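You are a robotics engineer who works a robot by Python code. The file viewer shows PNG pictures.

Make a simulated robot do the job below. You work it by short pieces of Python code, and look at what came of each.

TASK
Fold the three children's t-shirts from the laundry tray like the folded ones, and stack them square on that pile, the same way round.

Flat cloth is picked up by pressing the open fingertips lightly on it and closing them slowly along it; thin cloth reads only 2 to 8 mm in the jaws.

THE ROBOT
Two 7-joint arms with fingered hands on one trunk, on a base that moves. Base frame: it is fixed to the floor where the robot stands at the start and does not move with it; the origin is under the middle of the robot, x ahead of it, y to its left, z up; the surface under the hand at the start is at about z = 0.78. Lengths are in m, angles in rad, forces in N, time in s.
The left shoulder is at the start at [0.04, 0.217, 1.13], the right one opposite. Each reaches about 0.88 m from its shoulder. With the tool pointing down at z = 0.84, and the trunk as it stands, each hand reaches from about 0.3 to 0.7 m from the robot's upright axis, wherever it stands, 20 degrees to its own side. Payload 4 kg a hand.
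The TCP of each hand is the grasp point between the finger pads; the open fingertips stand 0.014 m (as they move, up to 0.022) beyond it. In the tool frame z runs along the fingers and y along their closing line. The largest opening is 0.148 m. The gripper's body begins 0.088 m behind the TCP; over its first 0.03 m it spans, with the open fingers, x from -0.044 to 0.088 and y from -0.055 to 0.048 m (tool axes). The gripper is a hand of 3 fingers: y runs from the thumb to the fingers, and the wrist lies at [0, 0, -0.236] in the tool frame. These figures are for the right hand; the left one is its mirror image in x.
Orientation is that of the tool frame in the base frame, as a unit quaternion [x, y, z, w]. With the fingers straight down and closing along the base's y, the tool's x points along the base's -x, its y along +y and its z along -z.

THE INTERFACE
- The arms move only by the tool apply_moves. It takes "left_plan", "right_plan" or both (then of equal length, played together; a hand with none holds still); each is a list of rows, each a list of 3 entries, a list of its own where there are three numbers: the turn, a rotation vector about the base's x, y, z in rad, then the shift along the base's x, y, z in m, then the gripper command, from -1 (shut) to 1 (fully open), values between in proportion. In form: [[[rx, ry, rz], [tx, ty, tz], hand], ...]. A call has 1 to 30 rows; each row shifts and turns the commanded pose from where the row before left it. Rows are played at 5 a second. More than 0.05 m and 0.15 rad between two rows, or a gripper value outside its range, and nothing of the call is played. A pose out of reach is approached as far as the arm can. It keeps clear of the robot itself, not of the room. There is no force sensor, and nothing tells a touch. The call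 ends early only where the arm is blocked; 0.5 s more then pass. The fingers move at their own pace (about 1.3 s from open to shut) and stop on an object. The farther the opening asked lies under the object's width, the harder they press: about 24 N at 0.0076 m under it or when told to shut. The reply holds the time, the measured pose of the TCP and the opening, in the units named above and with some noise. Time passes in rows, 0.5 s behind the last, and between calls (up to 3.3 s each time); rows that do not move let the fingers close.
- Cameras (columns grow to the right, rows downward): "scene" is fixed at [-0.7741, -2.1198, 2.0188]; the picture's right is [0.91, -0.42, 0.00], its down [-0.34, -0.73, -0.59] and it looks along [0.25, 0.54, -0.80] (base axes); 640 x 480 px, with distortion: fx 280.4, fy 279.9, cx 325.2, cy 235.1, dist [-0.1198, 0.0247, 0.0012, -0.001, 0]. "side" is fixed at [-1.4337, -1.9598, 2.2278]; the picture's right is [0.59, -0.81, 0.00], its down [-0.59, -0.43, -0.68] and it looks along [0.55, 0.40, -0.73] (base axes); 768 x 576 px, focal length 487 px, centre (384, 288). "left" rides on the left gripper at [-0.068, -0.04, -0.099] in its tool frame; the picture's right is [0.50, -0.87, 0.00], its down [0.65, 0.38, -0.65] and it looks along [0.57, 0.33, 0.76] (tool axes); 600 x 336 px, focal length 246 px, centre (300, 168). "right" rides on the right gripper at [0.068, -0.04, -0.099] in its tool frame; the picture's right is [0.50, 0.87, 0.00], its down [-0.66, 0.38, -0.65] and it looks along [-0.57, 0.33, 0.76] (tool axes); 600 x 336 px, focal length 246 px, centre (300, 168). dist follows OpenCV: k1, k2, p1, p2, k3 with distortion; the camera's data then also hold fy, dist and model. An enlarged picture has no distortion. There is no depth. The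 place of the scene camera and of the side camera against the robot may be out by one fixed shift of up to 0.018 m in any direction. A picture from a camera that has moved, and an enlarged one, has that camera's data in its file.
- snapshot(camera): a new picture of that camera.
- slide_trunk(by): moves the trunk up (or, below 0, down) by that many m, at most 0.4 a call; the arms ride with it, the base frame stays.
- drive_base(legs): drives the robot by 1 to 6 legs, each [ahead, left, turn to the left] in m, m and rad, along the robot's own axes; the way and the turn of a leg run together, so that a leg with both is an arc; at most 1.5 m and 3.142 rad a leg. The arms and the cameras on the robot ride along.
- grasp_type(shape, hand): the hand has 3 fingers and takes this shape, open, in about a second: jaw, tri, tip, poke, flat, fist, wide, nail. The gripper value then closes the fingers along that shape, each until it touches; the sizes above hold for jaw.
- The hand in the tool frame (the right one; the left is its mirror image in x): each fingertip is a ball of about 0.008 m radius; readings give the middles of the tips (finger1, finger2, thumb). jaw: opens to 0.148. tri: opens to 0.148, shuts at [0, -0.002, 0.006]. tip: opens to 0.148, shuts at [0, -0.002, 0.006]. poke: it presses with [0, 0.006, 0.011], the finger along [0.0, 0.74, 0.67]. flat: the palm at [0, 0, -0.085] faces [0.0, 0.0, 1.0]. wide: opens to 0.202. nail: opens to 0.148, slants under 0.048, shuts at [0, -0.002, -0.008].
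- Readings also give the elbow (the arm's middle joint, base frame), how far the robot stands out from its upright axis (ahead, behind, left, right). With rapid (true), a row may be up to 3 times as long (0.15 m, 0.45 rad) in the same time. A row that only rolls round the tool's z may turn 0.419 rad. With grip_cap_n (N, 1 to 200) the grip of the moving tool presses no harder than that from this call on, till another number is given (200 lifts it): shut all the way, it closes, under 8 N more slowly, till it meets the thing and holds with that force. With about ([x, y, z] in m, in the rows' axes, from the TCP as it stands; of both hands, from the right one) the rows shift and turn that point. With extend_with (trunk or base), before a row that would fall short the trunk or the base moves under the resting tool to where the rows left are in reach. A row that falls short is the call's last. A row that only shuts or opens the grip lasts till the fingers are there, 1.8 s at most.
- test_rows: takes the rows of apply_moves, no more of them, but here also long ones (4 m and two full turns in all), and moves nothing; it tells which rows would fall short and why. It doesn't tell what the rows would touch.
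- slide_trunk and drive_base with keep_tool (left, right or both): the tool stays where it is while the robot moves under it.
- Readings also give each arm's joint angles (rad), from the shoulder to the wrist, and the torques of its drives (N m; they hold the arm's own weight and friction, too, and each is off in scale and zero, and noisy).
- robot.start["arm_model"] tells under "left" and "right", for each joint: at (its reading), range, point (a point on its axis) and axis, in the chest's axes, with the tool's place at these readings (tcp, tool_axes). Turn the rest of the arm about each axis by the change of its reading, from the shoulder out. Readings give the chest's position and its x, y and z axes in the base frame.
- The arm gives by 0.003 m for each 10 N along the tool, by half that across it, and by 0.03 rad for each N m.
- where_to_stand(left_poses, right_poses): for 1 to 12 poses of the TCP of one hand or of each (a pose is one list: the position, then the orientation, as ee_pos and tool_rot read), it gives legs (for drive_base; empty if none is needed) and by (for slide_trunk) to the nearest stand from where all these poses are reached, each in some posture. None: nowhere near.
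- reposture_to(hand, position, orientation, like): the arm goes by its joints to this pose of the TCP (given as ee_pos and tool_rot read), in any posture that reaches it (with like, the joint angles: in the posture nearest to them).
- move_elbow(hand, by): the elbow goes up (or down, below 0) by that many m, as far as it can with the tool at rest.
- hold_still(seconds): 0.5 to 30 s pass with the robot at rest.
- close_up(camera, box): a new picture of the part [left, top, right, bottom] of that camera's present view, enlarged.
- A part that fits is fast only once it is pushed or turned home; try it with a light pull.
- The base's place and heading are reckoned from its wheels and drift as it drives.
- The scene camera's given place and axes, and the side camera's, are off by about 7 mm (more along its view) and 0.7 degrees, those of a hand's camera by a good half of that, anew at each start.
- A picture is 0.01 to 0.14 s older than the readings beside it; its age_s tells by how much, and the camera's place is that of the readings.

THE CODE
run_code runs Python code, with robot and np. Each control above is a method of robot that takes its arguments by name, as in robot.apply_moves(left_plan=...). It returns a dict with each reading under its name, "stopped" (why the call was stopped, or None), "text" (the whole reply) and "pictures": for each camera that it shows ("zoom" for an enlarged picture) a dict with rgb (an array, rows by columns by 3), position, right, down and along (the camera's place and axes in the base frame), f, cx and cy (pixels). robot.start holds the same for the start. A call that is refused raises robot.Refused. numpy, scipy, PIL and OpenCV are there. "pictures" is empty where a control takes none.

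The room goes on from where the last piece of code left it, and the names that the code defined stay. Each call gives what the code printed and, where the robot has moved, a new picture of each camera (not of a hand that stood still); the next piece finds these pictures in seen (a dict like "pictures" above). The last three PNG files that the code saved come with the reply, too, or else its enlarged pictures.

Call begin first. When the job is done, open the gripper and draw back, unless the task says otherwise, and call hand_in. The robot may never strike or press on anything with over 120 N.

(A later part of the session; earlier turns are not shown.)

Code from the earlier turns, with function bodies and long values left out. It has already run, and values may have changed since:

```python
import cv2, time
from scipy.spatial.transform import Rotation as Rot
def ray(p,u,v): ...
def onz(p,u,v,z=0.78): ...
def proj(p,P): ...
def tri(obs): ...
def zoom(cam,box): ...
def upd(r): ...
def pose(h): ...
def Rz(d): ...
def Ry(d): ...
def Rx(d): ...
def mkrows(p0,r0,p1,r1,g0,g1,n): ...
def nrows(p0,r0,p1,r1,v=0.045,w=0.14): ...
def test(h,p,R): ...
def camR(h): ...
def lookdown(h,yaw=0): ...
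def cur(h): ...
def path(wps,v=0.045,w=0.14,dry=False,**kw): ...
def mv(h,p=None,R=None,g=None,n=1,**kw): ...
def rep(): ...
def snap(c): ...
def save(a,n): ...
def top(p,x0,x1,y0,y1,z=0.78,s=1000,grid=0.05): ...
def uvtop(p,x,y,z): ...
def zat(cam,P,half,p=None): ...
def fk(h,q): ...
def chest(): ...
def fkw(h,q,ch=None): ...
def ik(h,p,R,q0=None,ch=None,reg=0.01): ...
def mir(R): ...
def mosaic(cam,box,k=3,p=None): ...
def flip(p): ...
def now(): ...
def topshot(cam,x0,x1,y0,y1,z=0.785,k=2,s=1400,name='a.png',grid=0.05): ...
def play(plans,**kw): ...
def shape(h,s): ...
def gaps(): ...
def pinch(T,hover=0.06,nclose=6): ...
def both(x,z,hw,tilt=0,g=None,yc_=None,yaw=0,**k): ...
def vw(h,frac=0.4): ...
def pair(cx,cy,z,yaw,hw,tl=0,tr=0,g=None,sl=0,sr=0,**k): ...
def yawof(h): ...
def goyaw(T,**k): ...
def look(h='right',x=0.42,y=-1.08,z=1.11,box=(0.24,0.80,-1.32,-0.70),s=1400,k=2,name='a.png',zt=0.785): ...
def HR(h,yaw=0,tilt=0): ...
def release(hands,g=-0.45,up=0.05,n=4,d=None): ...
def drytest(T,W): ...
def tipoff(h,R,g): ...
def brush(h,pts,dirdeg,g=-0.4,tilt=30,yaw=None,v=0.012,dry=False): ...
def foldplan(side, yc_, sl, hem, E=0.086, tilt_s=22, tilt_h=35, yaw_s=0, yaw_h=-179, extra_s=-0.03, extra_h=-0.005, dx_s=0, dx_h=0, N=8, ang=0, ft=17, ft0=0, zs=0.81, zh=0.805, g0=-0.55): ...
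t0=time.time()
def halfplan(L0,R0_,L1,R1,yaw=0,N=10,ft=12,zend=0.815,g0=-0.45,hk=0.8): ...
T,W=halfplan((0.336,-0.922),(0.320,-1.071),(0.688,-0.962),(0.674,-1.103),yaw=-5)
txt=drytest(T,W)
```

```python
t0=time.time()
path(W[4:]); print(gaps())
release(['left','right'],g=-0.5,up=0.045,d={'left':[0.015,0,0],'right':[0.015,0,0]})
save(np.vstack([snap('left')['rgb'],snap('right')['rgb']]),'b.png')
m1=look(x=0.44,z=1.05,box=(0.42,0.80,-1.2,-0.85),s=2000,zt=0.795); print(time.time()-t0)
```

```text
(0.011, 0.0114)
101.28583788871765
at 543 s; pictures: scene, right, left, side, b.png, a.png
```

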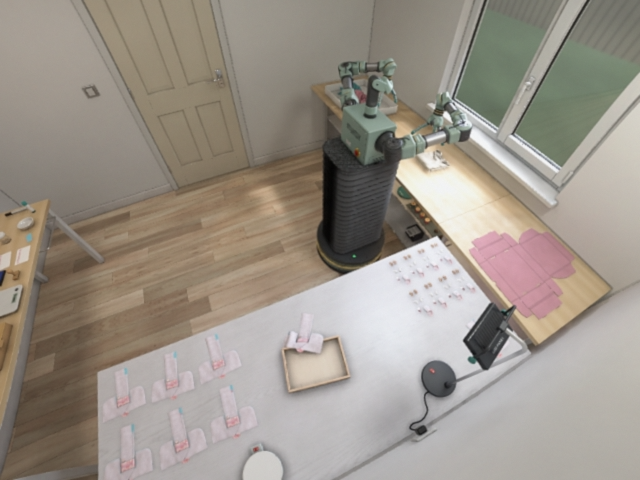

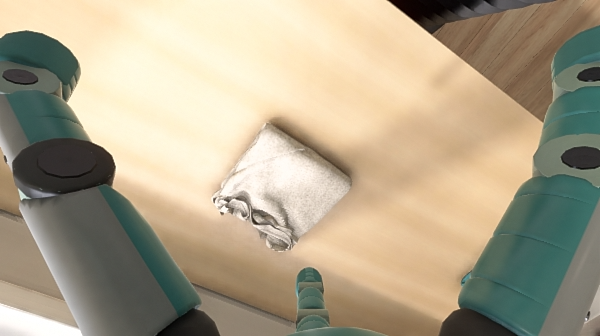

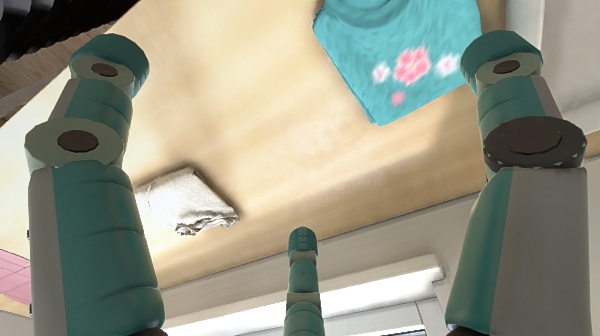

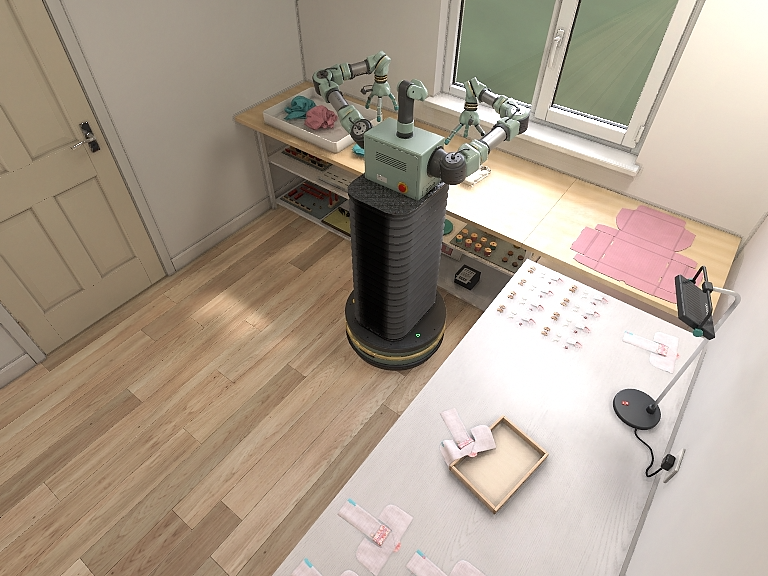

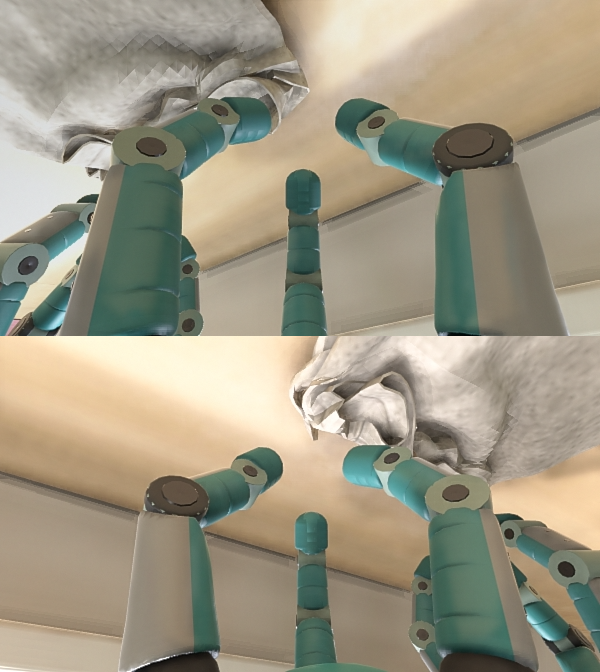

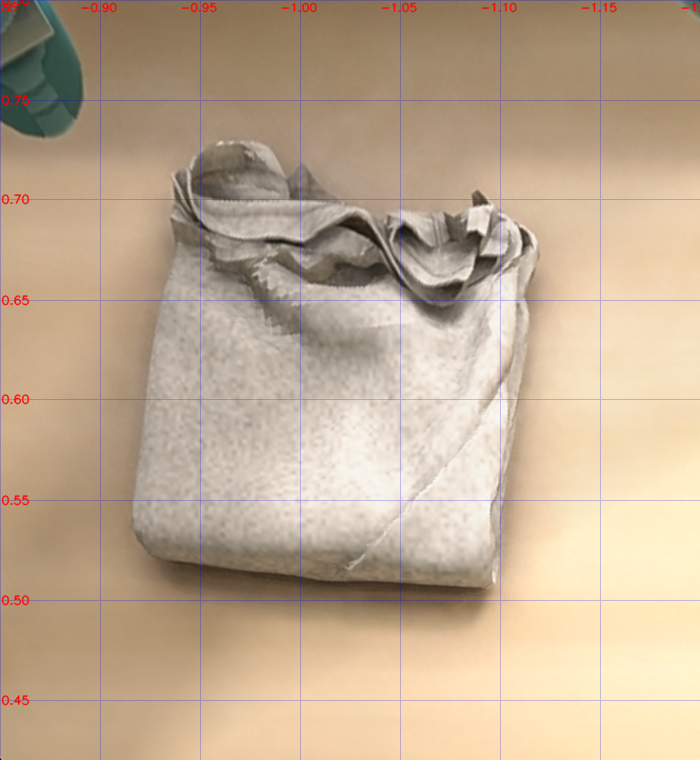

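```python
t0=time.time()
shape('right','jaw')
def push(h,pts,yaw,Rt,g,v=0.012,up=0.06):
    R=Rt*HR(h,yaw); f=tipoff(h,R,g); off=f[:2].mean(0)-[0,0,0.008]
    P=[np.array(p)-off for p in pts]
    goyaw({h:(P[0]+[0,0,0.07],yaw,Rt,g)})
    return path([{h:(P[0],R,g),'v':0.025}]+[{h:(p,R,g),'v':v} for p in P[1:]]+[{h:(P[-1]+[-0.005,0,up],R,g),'v':0.03}])
push('right',[(0.615,-1.022,0.806),(0.66,-1.027,0.804),(0.69,-1.030,0.800),(0.725,-1.033,0.799)],84,Ry(-24),0.3)
goyaw({'right':([0.62,-1.19,0.87],60,None,1)})
c1=flip(zat('right',[0.62,-1.07,0.80],0.075)); save(c1,'b.png')
m1=look(x=0.47,z=1.05,box=(0.42,0.80,-1.2,-0.85),s=2000,zt=0.797); print(time.time()-t0)
```

```text
!! ['right hand out of reach, approached as far as the arm can: row 13 (row 13: the arm is stretched; short by 0.005 m and 0.0 rad)']
59.55990433692932
at 557 s; pictures: scene, right, left, side, b.png, a.png
```

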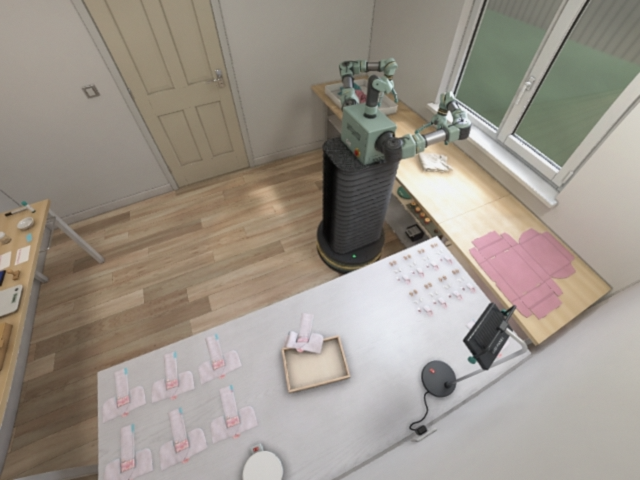

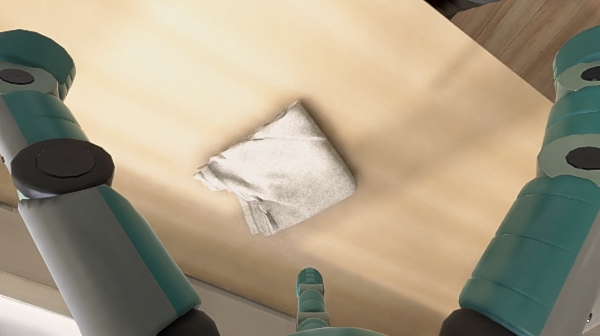

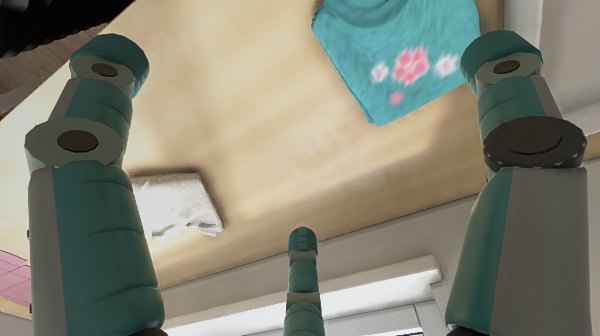

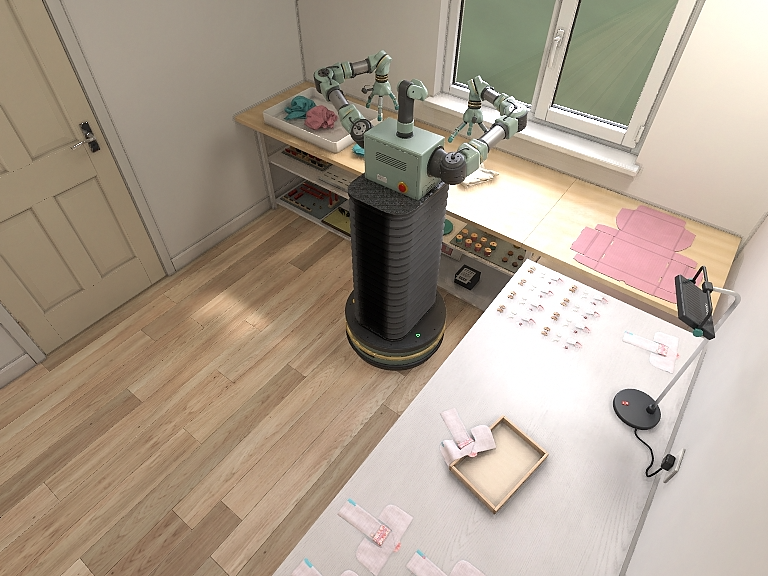

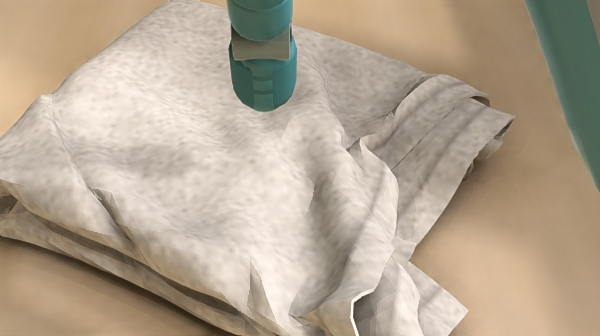

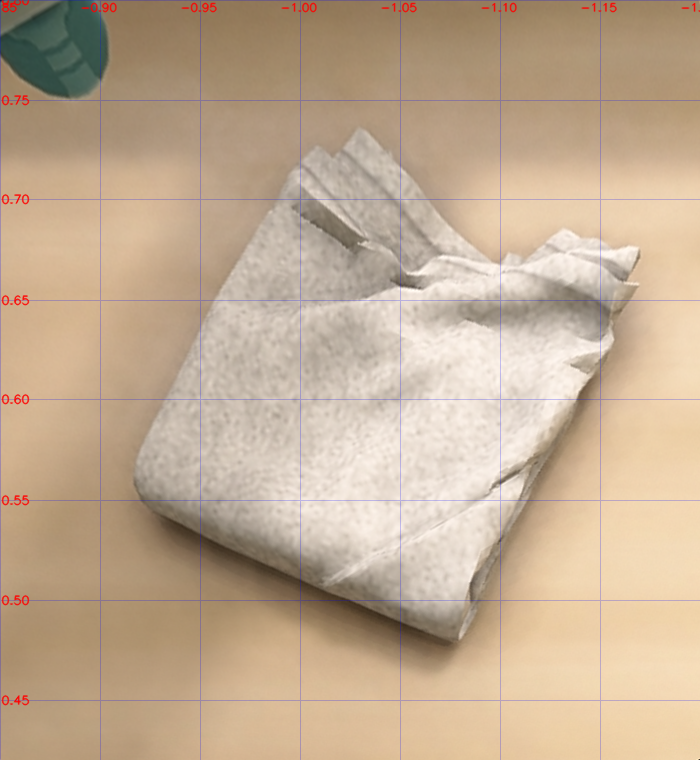

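```python
t0=time.time()
shape('right','jaw')
path([{'left':([0.53,-0.88,0.92],HR('left',-25),-0.4),'right':([0.47,-1.12,0.92],HR('right',-25),-0.4)}])
pinch({'left':([0.557,-0.942,0.7975],HR('left',-25),-0.4),'right':([0.499,-1.073,0.7975],HR('right',-25),-0.4)})
YL=YR=0
path([pair(0.545,-1.015,0.85,-24,0.072,v=0.02),pair(0.60,-1.035,0.95,-20,0.073,v=0.03),pair(0.60,-1.03,1.04,-10,0.074,5,5,v=0.03),pair(0.50,-1.01,1.05,0,0.074,v=0.025)])
print(gaps())
save(zoom('scene',[400,110,500,185]),'b.png'); save(zoom('side',[430,120,530,195]),'a.png'); print(time.time()-t0)
```

```text
pinch {'left': ([0.5587, -0.9439, 0.8014], 0.0032), 'right': ([0.5026, -1.0716, 0.799], 0.0194)}
(0.0026, 0.0178)
127.21152925491333
at 572 s; pictures: scene, right, left, side, b.png, a.png
```

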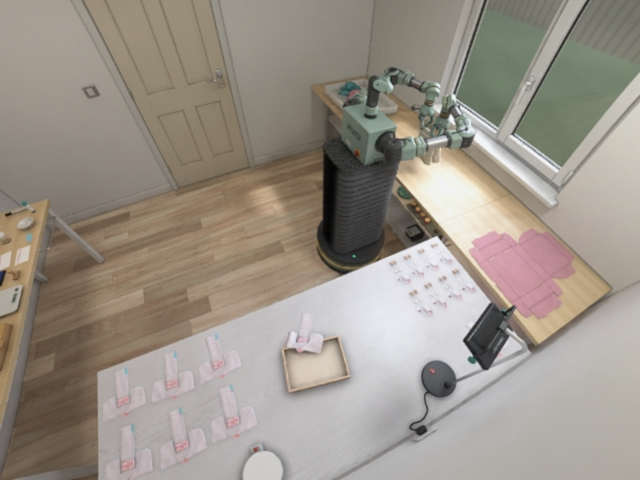

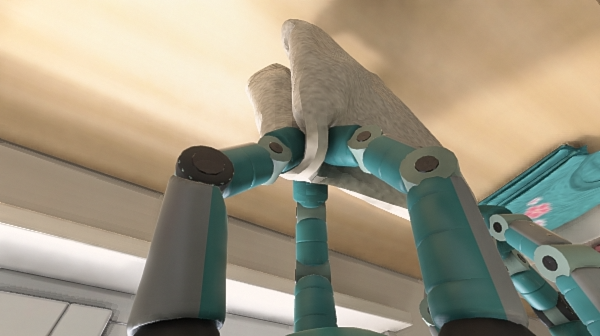

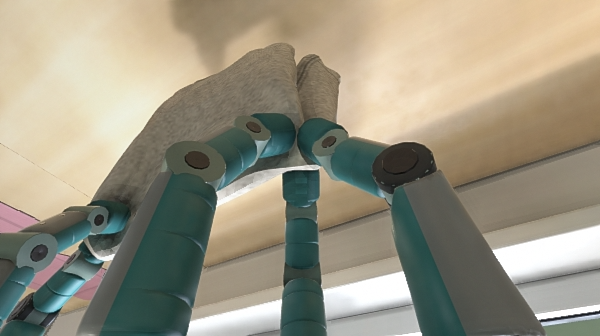

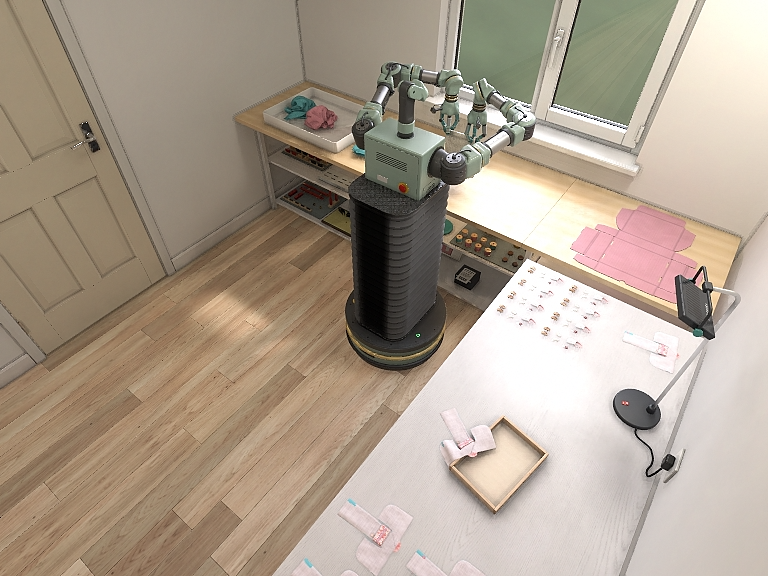

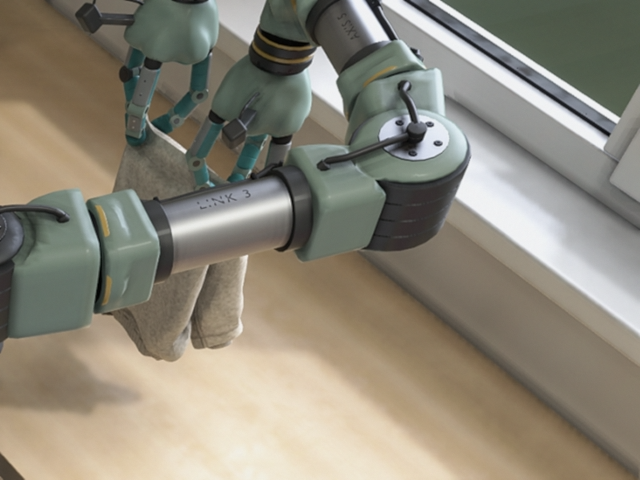

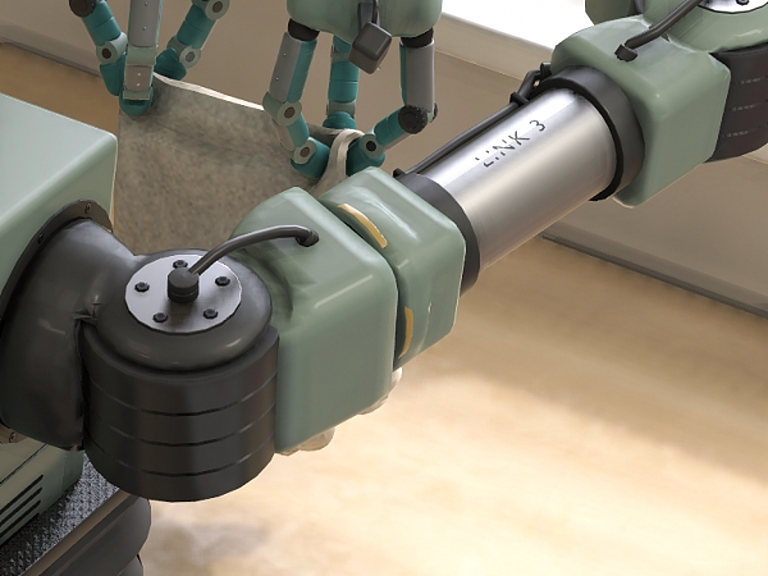

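```python
t0=time.time()
def laypath(xe,ye,yaw,zs,hw,L=0.205,drag=0.02,N=8,ft=5,zend=0.024,p=1.35):
    """xe,ye: final mid point of the two TCPs; zs: surface"""
    d=np.array([np.cos(np.radians(yaw)),np.sin(np.radians(yaw))]); D=L+drag; W=[]
    for i in range(N+1):
        a=np.pi/2*i/N; u=np.sin(a)**(2/p); w=max(np.cos(a),0)**(2/p)
        xy=np.array([xe,ye])-d*D*(1-u); z=zs+zend+(L-zend)*w
        W.append(pair(xy[0],xy[1],z,yaw,hw,ft*u,ft*u,n=2))
    return W
W=laypath(0.57,-1.0,0,0.781,0.074)
for w in W: print(np.round(w['left'][0],3),end='')
path([pair(0.335,-1.0,1.01,0,0.074,v=0.025),pair(0.335,-1.0,1.01,0,0.074,n=3)])
path(W[:4]); save(zoom('scene',[385,135,485,210]),'a.png')
path(W[4:]); print(gaps())
save(zoom('scene',[385,135,485,210]),'b.png'); print(time.time()-t0)
```

```text
[ 0.345 -0.926  0.986][ 0.365 -0.926  0.981][ 0.399 -0.926  0.966][ 0.439 -0.926  0.943][ 0.48  -0.926  0.913][ 0.516 -0.926  0.881][ 0.545 -0.926  0.849][ 0.564 -0.926  0.821][ 0.57  -0.926  0.805](0.0026, 0.0177)
94.77503490447998
at 580 s; pictures: scene, right, left, side, a.png, b.png
```

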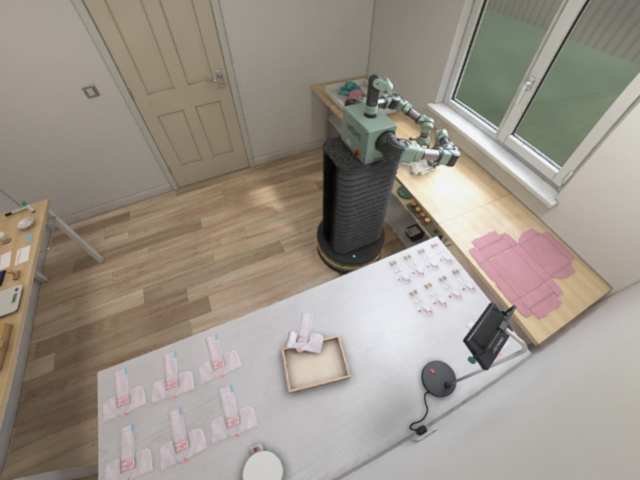

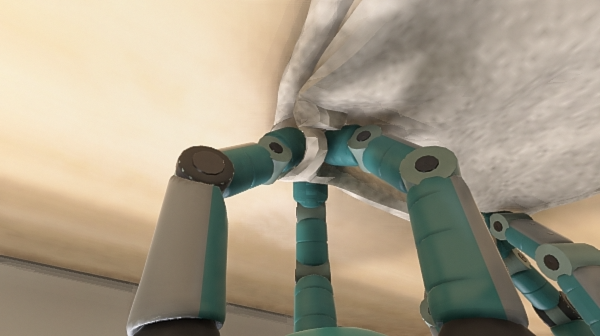

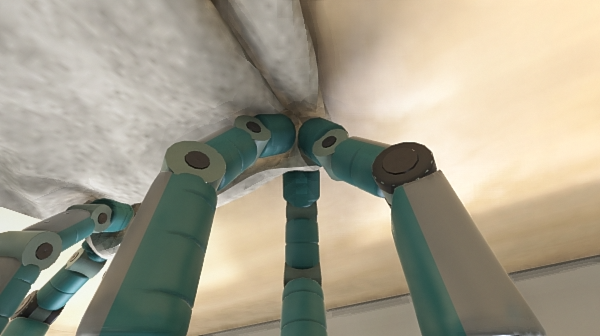

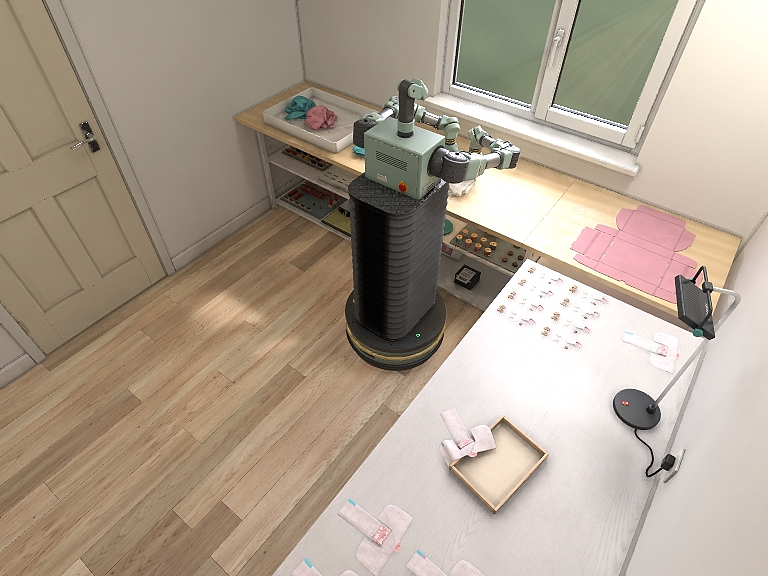

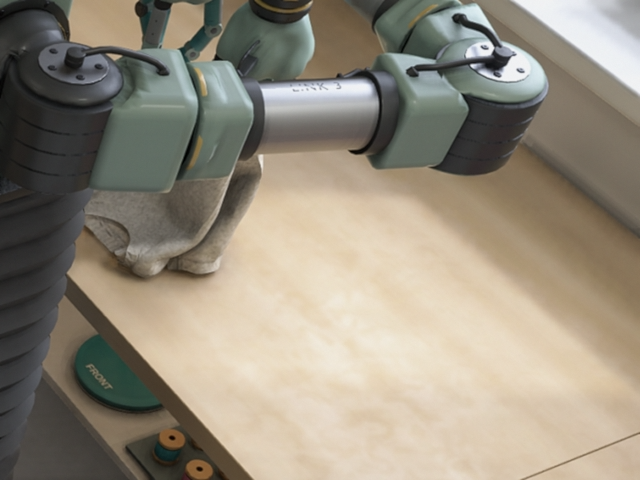

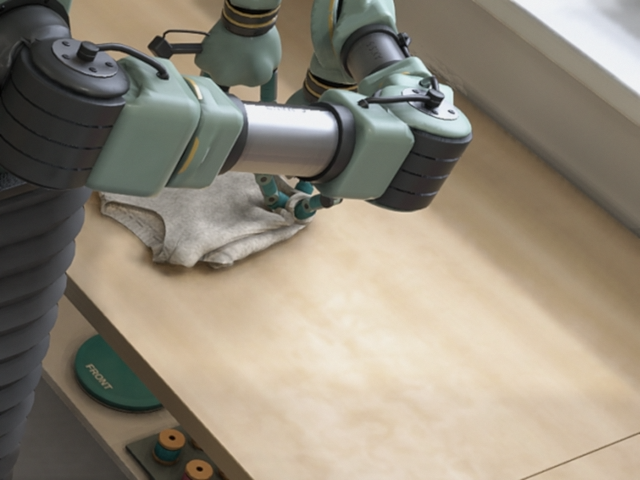

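```python
t0=time.time()
release(['left','right'],g=-0.4,up=0.05,d={'left':[0.015,0.005,0],'right':[0.015,-0.005,0]})
save(np.vstack([snap('left')['rgb'],snap('right')['rgb']]),'b.png')
m1=look(x=0.40,y=-1.05,z=1.05,box=(0.28,0.66,-1.18,-0.82),s=2000,zt=0.797); print(time.time()-t0)
```

```text
56.61179566383362
at 589 s; pictures: scene, right, left, side, b.png, a.png
```

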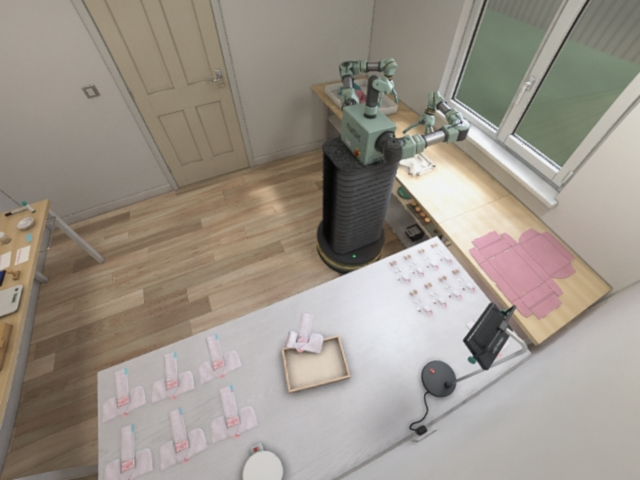

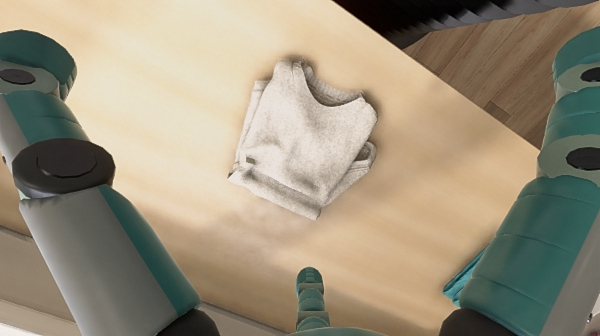

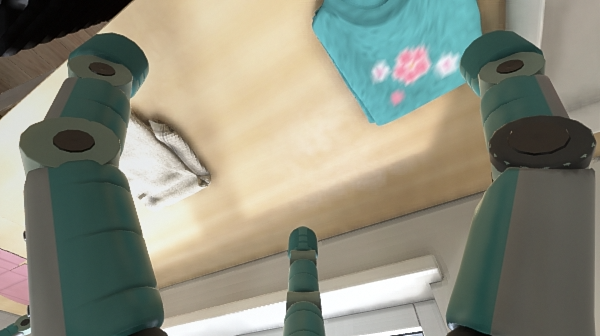

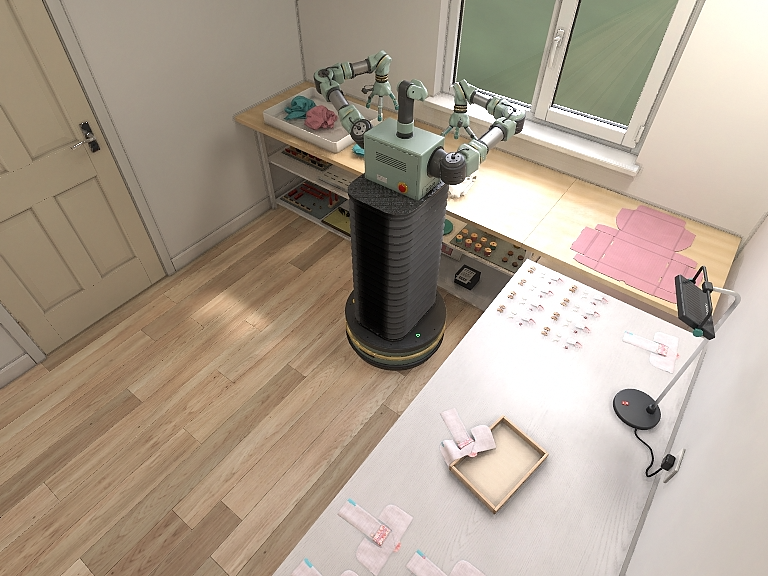

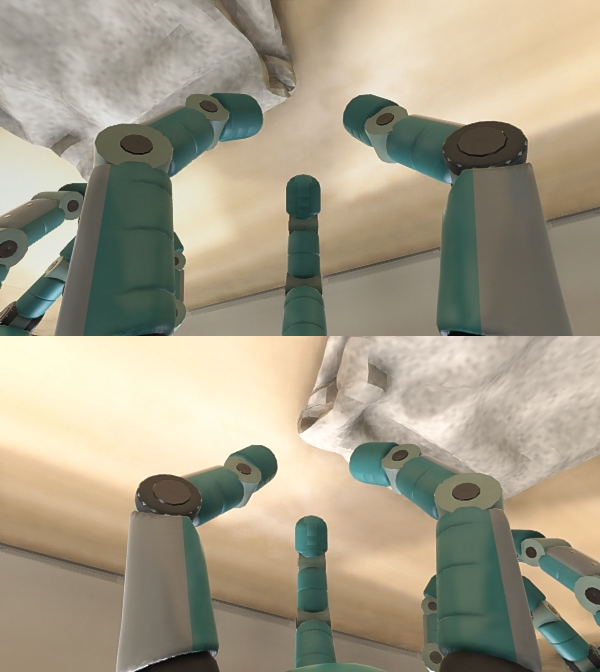

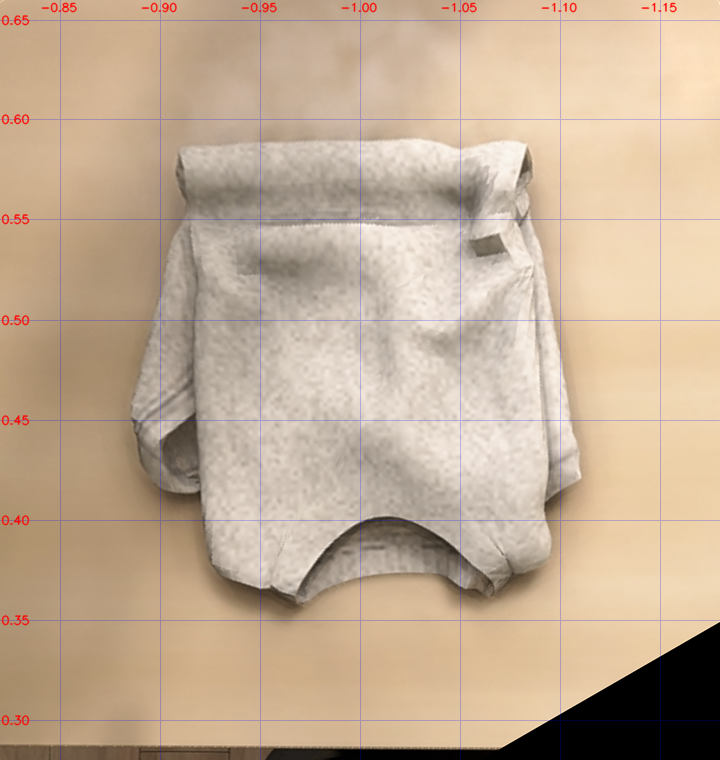

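```python
t0=time.time(); print(now())
shape('right','jaw')
path([{'left':([0.40,-0.90,0.92],HR('left',0),-0.5),'right':([0.40,-1.12,0.92],HR('right',0),-0.5)}])
T,W=halfplan((0.390,-0.941),(0.391,-1.079),(0.70,-0.938),(0.70,-1.076),yaw=0,ft=16,hk=1.15,zend=0.808,g0=-0.5)
txt=drytest(T,W); print(txt)
if 'short' not in txt:
    pinch(T); path(W[:5]); print(gaps()); 
    save(zoom('scene',[390,120,510,210]),'b.png')
print(time.time()-t0)
```

```text
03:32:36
every row is in reach

pinch {'left': ([0.3918, -0.9433, 0.7963], 0.0179), 'right': ([0.3922, -1.0798, 0.7948], 0.0198)}
(0.013, 0.0166)
100.2290871143341
at 602 s; pictures: scene, right, left, side, b.png
```

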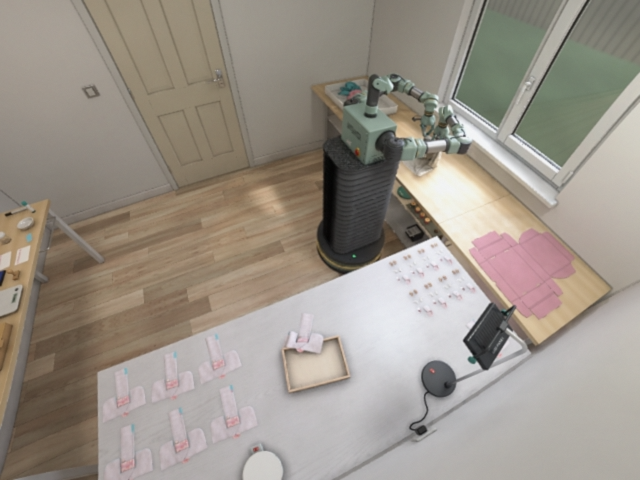

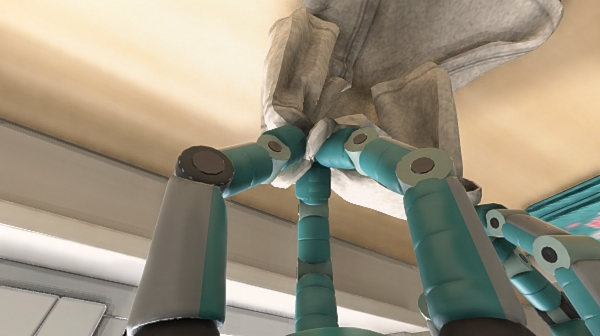

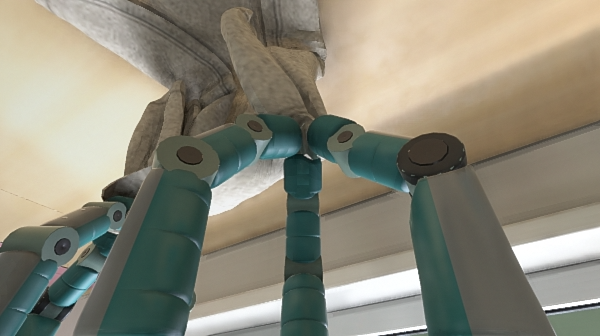

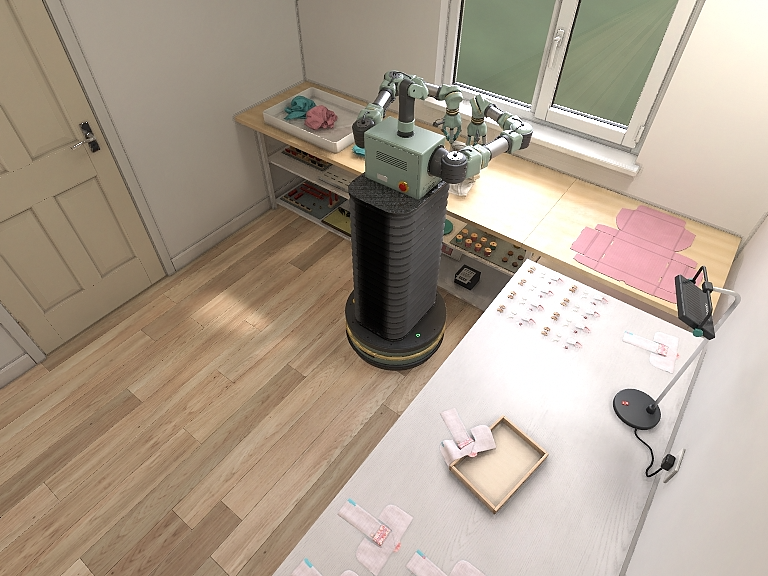

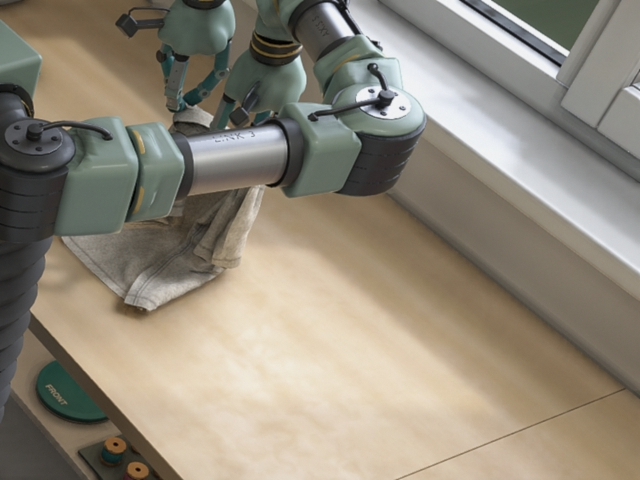

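```python
t0=time.time()
path([pair(0.62,-1.007,0.95,0,0.07,12,12,n=2),pair(0.68,-1.007,0.88,0,0.07,17,17,n=3),pair(0.705,-1.007,0.808,0,0.07,19,19,n=3)])
release(['left','right'],g=-0.5,up=0.045)
m1=look(x=0.42,box=(0.26,0.78,-1.2,-0.82),s=1700); print(time.time()-t0)
```

```text
128.73074507713318
at 614 s; pictures: scene, right, left, side, a.png
```

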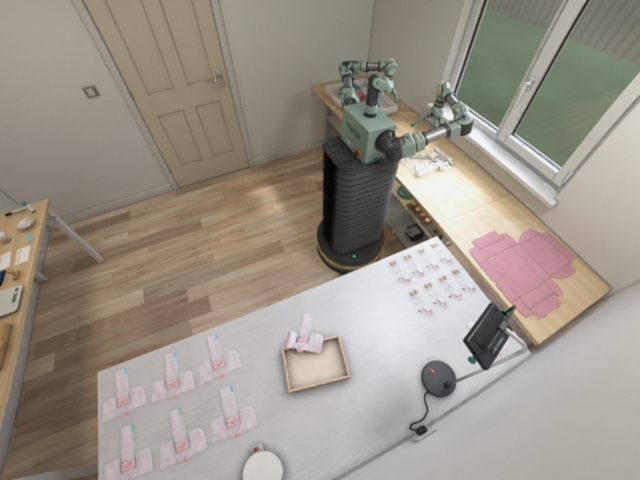

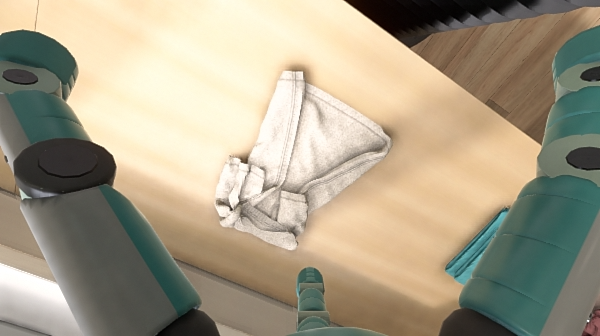

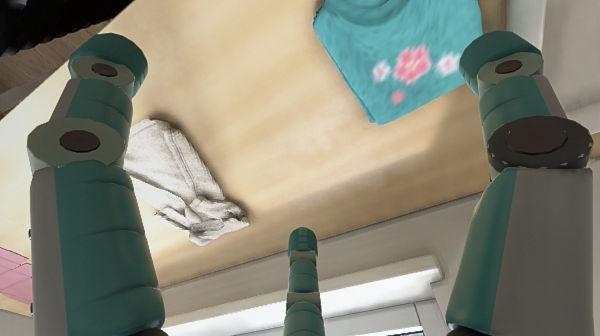

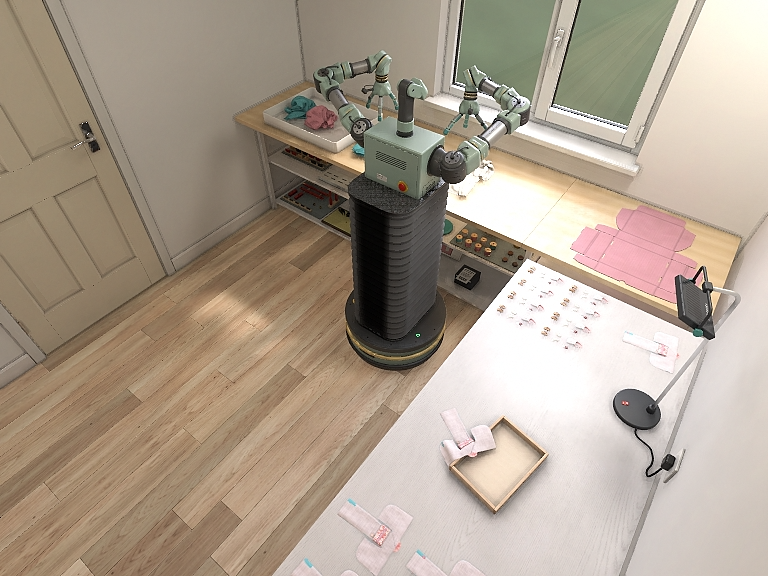

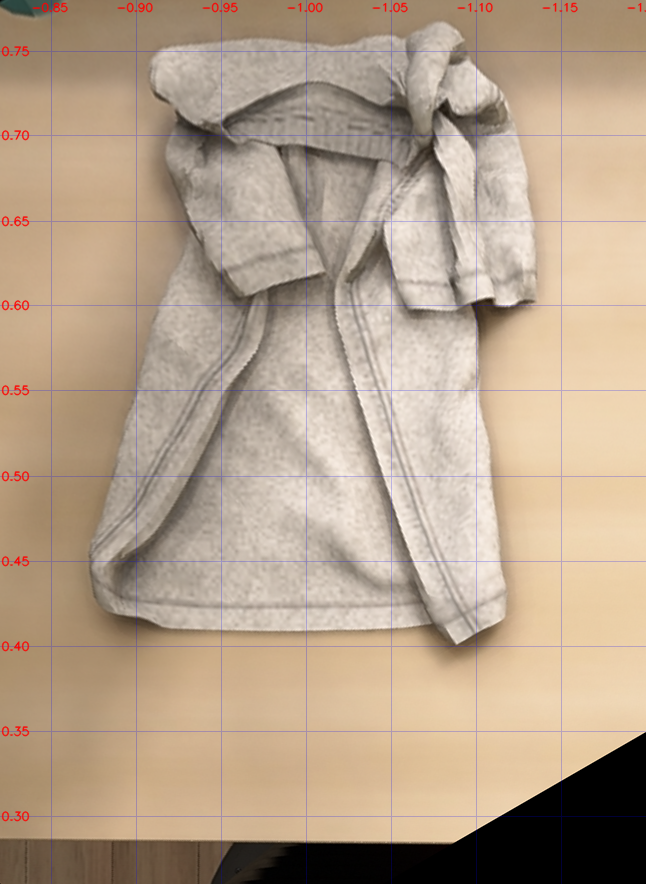

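```python
t0=time.time()
def brushpose(h,dirdeg,g,tilt):
    yaw=dirdeg-90 if h=='right' else dirdeg+90
    yaw=(yaw+60)%360-60 if h=='right' else -((-yaw+60)%360-60)
    d=np.array([np.cos(np.radians(dirdeg)),np.sin(np.radians(dirdeg)),0])
    Rt=Rot.from_rotvec(np.cross([0,0,1],d)*np.radians(tilt)); R=Rt*HR(h,yaw)
    return yaw,Rt,R,tipoff(h,R,g)[:2].mean(0)-[0,0,0.008]
def lift_all(dz=0.06):
    W={h:(cur(h)[0]+[-0.01,0,dz],None,None) for h in('left','right') if cur(h)[0][2]<0.86}
    if W: path([W],v=0.03)
def brush2(B,g=-0.5,tilt=25,v=0.012):
    """B: hand -> (pts,dirdeg)"""
    D={h:brushpose(h,d,g,tilt) for h,(pts,d) in B.items()}
    P={h:[np.array(p)-D[h][3] for p in B[h][0]] for h in B}; n=len(list(P.values())[0])
    if not goyaw({h:(P[h][0]+[0,0,0.07],D[h][0],D[h][1],g) for h in B}): return False
    ok=path([{**{h:(P[h][i],D[h][2],g) for h in B},'v':(0.025 if i==0 else v)} for i in range(n)])
    path([{h:(cur(h)[0]+[-0.004,0,0.06],None,None) for h in B}],v=0.03); return ok
shape('right','jaw')
brush2({'left':([(0.445,-0.935,0.7875),(0.44,-0.88,0.786),(0.435,-0.80,0.785)],90),'right':([(0.445,-1.05,0.7865),(0.44,-1.11,0.786),(0.435,-1.19,0.785)],-90)},g=-0.55)
m1=look(x=0.40,box=(0.28,0.70,-1.22,-0.78),s=1700); print(time.time()-t0)
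```

```text
145.6809961795807
at 634 s; pictures: scene, right, side, a.png
```

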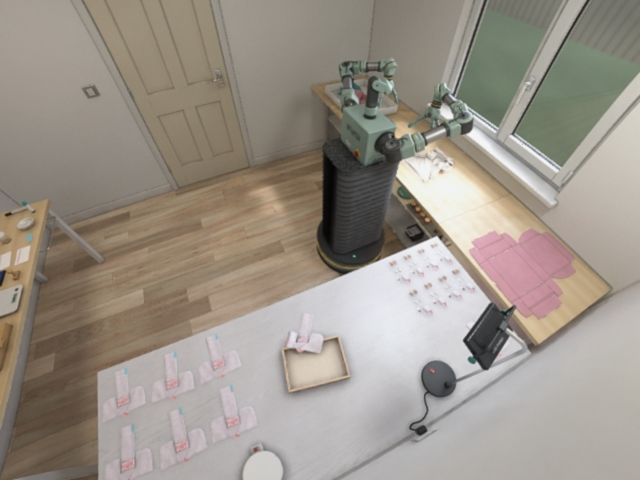

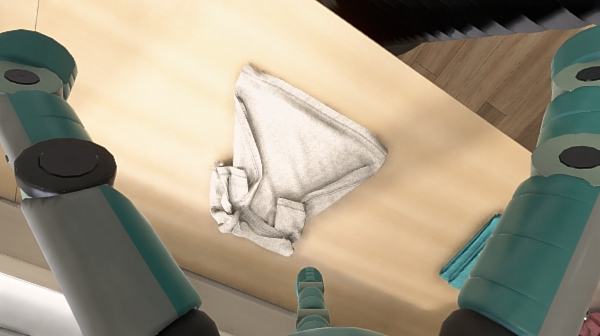

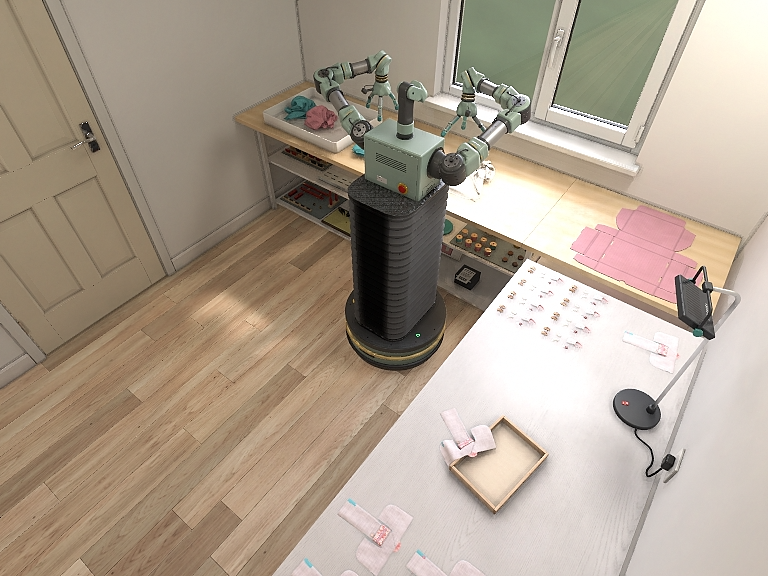

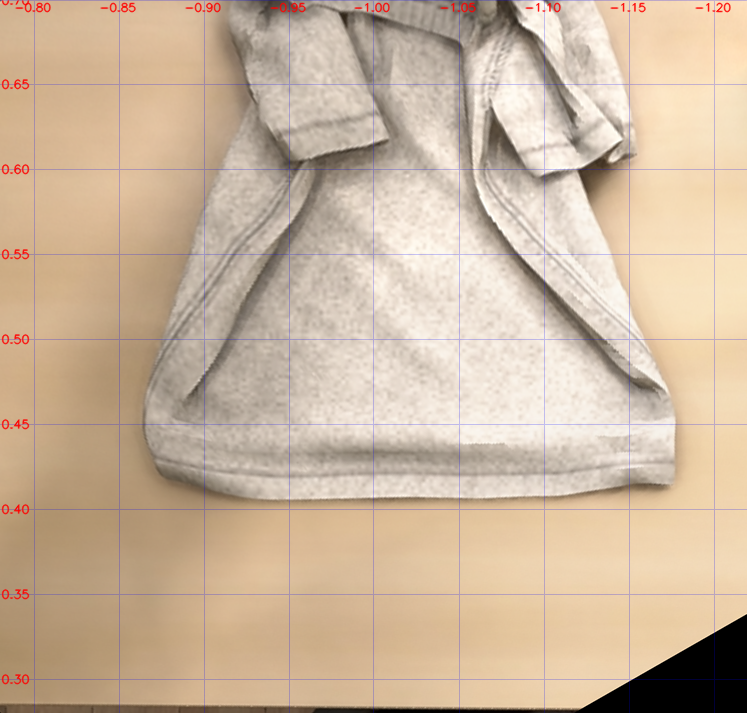

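```python
t0=time.time()
def shake(dx=0.05,dz=0.0,n=2):
    rows=[]
    for i in range(n): rows+=[[[0,0,0],[dx,0,dz],-1],[[0,0,0],[-dx,0,-dz],-1]]
    rows+=[[[0,0,0],[0,0,0],-1]]*2
    upd(robot.apply_moves(left_plan=rows,right_plan=rows,rapid=True))
shape('right','jaw'); YL=YR=0
pinch({'left':([0.434,-0.885,0.7955],HR('left',0),-0.5),'right':([0.428,-1.160,0.7955],HR('right',0),-0.5)})
path([pair(0.45,-1.022,0.86,0,0.138,v=0.03),pair(0.55,-1.01,1.05,0,0.14,10,10),pair(0.55,-1.005,1.29,0,0.141,22,22)])
shake(0.06,0.0)
print(gaps())
save(zoom('side',[420,70,560,190]),'a.png'); save(zoom('scene',[390,80,530,185]),'b.png'); print(time.time()-t0)
```

```text
pinch {'left': ([0.4359, -0.8857, 0.7954], 0.0111), 'right': ([0.4273, -1.1608, 0.7973], 0.0127)}
(0.0107, 0.0124)
306.8766300678253
at 651 s; pictures: scene, right, left, side, a.png, b.png
```

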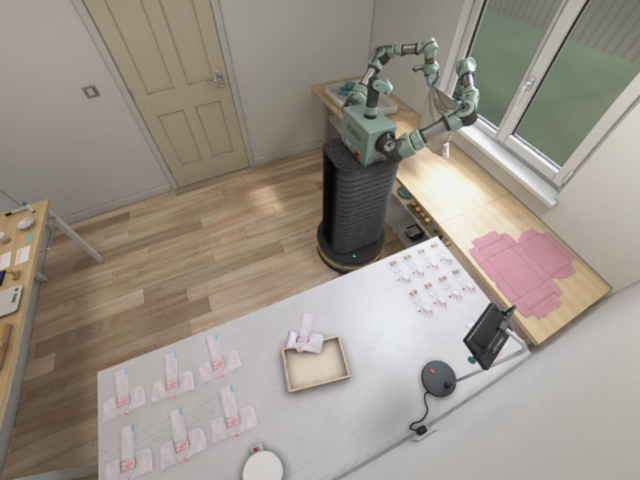

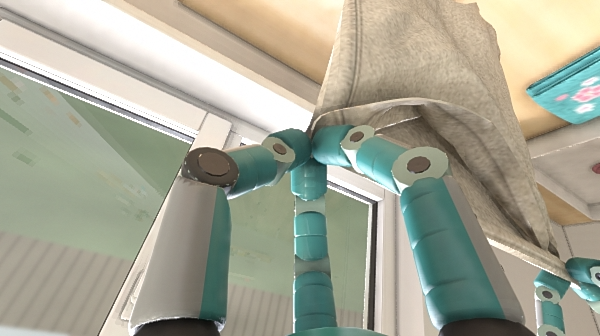

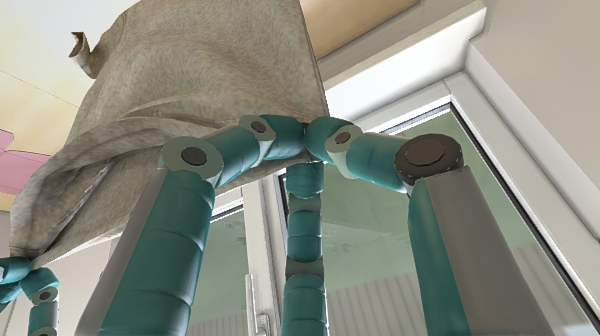

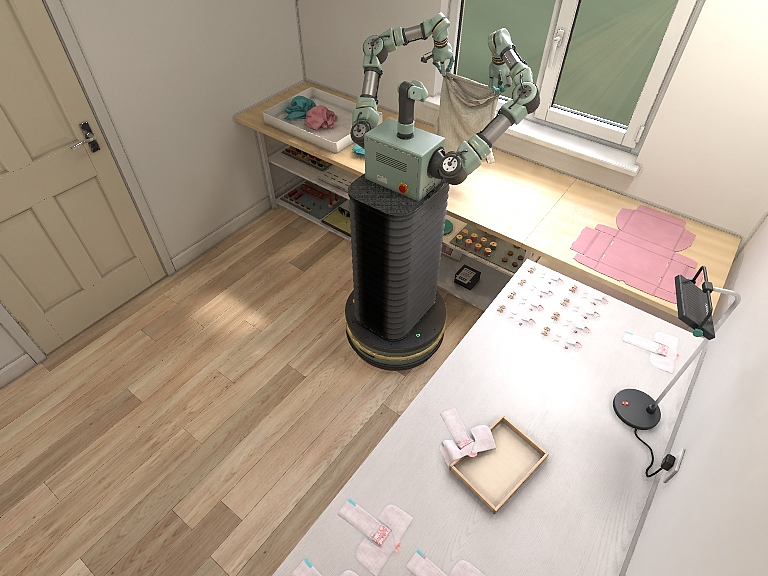

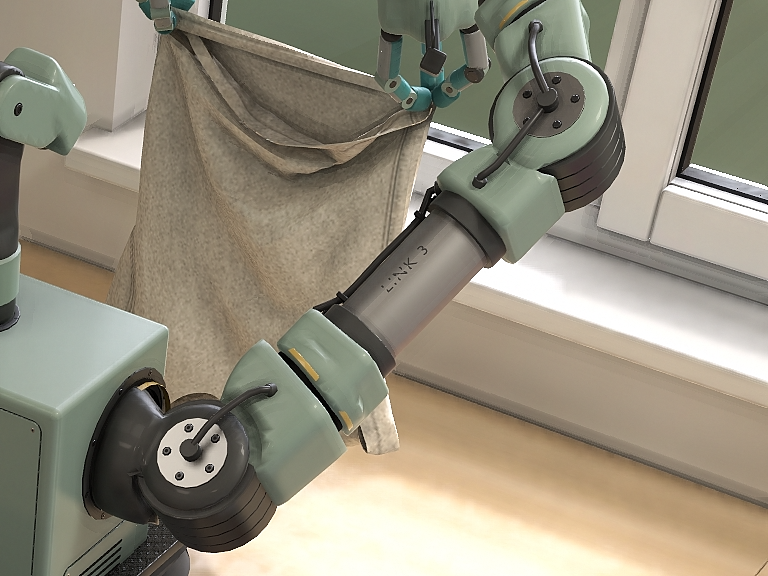

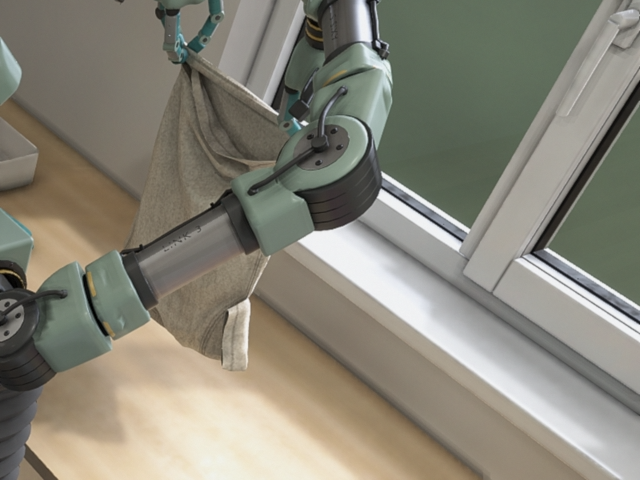

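```python
t0=time.time()
hw=0.144
W=[pair(0.715,-1.005,1.245,0,hw,38,38,v=0.025),pair(0.715,-1.005,1.235,0,hw,38,38,n=3),pair(0.69,-1.005,1.18,0,hw,34,34),pair(0.62,-1.005,1.08,0,hw,24,24),pair(0.48,-1.005,0.94,0,hw,8,8),pair(0.37,-1.005,0.845,0,hw,0,0),pair(0.315,-1.005,0.803,0,hw,0,0)]
txt=path(W,dry=True); print(txt.split('left fingertips')[0])
if 'short' not in txt:
    path(W,v=0.035); release(['left','right'],g=-0.55,up=0.05)
    save(np.vstack([snap('left')['rgb'],snap('right')['rgb']]),'b.png')
    path([{'left':([0.36,-0.84,0.97],None,None),'right':([0.36,-1.16,0.97],None,None)}])
    m1=look(x=0.40)
print(time.time()-t0)
```

```text
every row is in reach

214.7407476902008
at 667 s; pictures: scene, right, left, side, b.png, a.png
```

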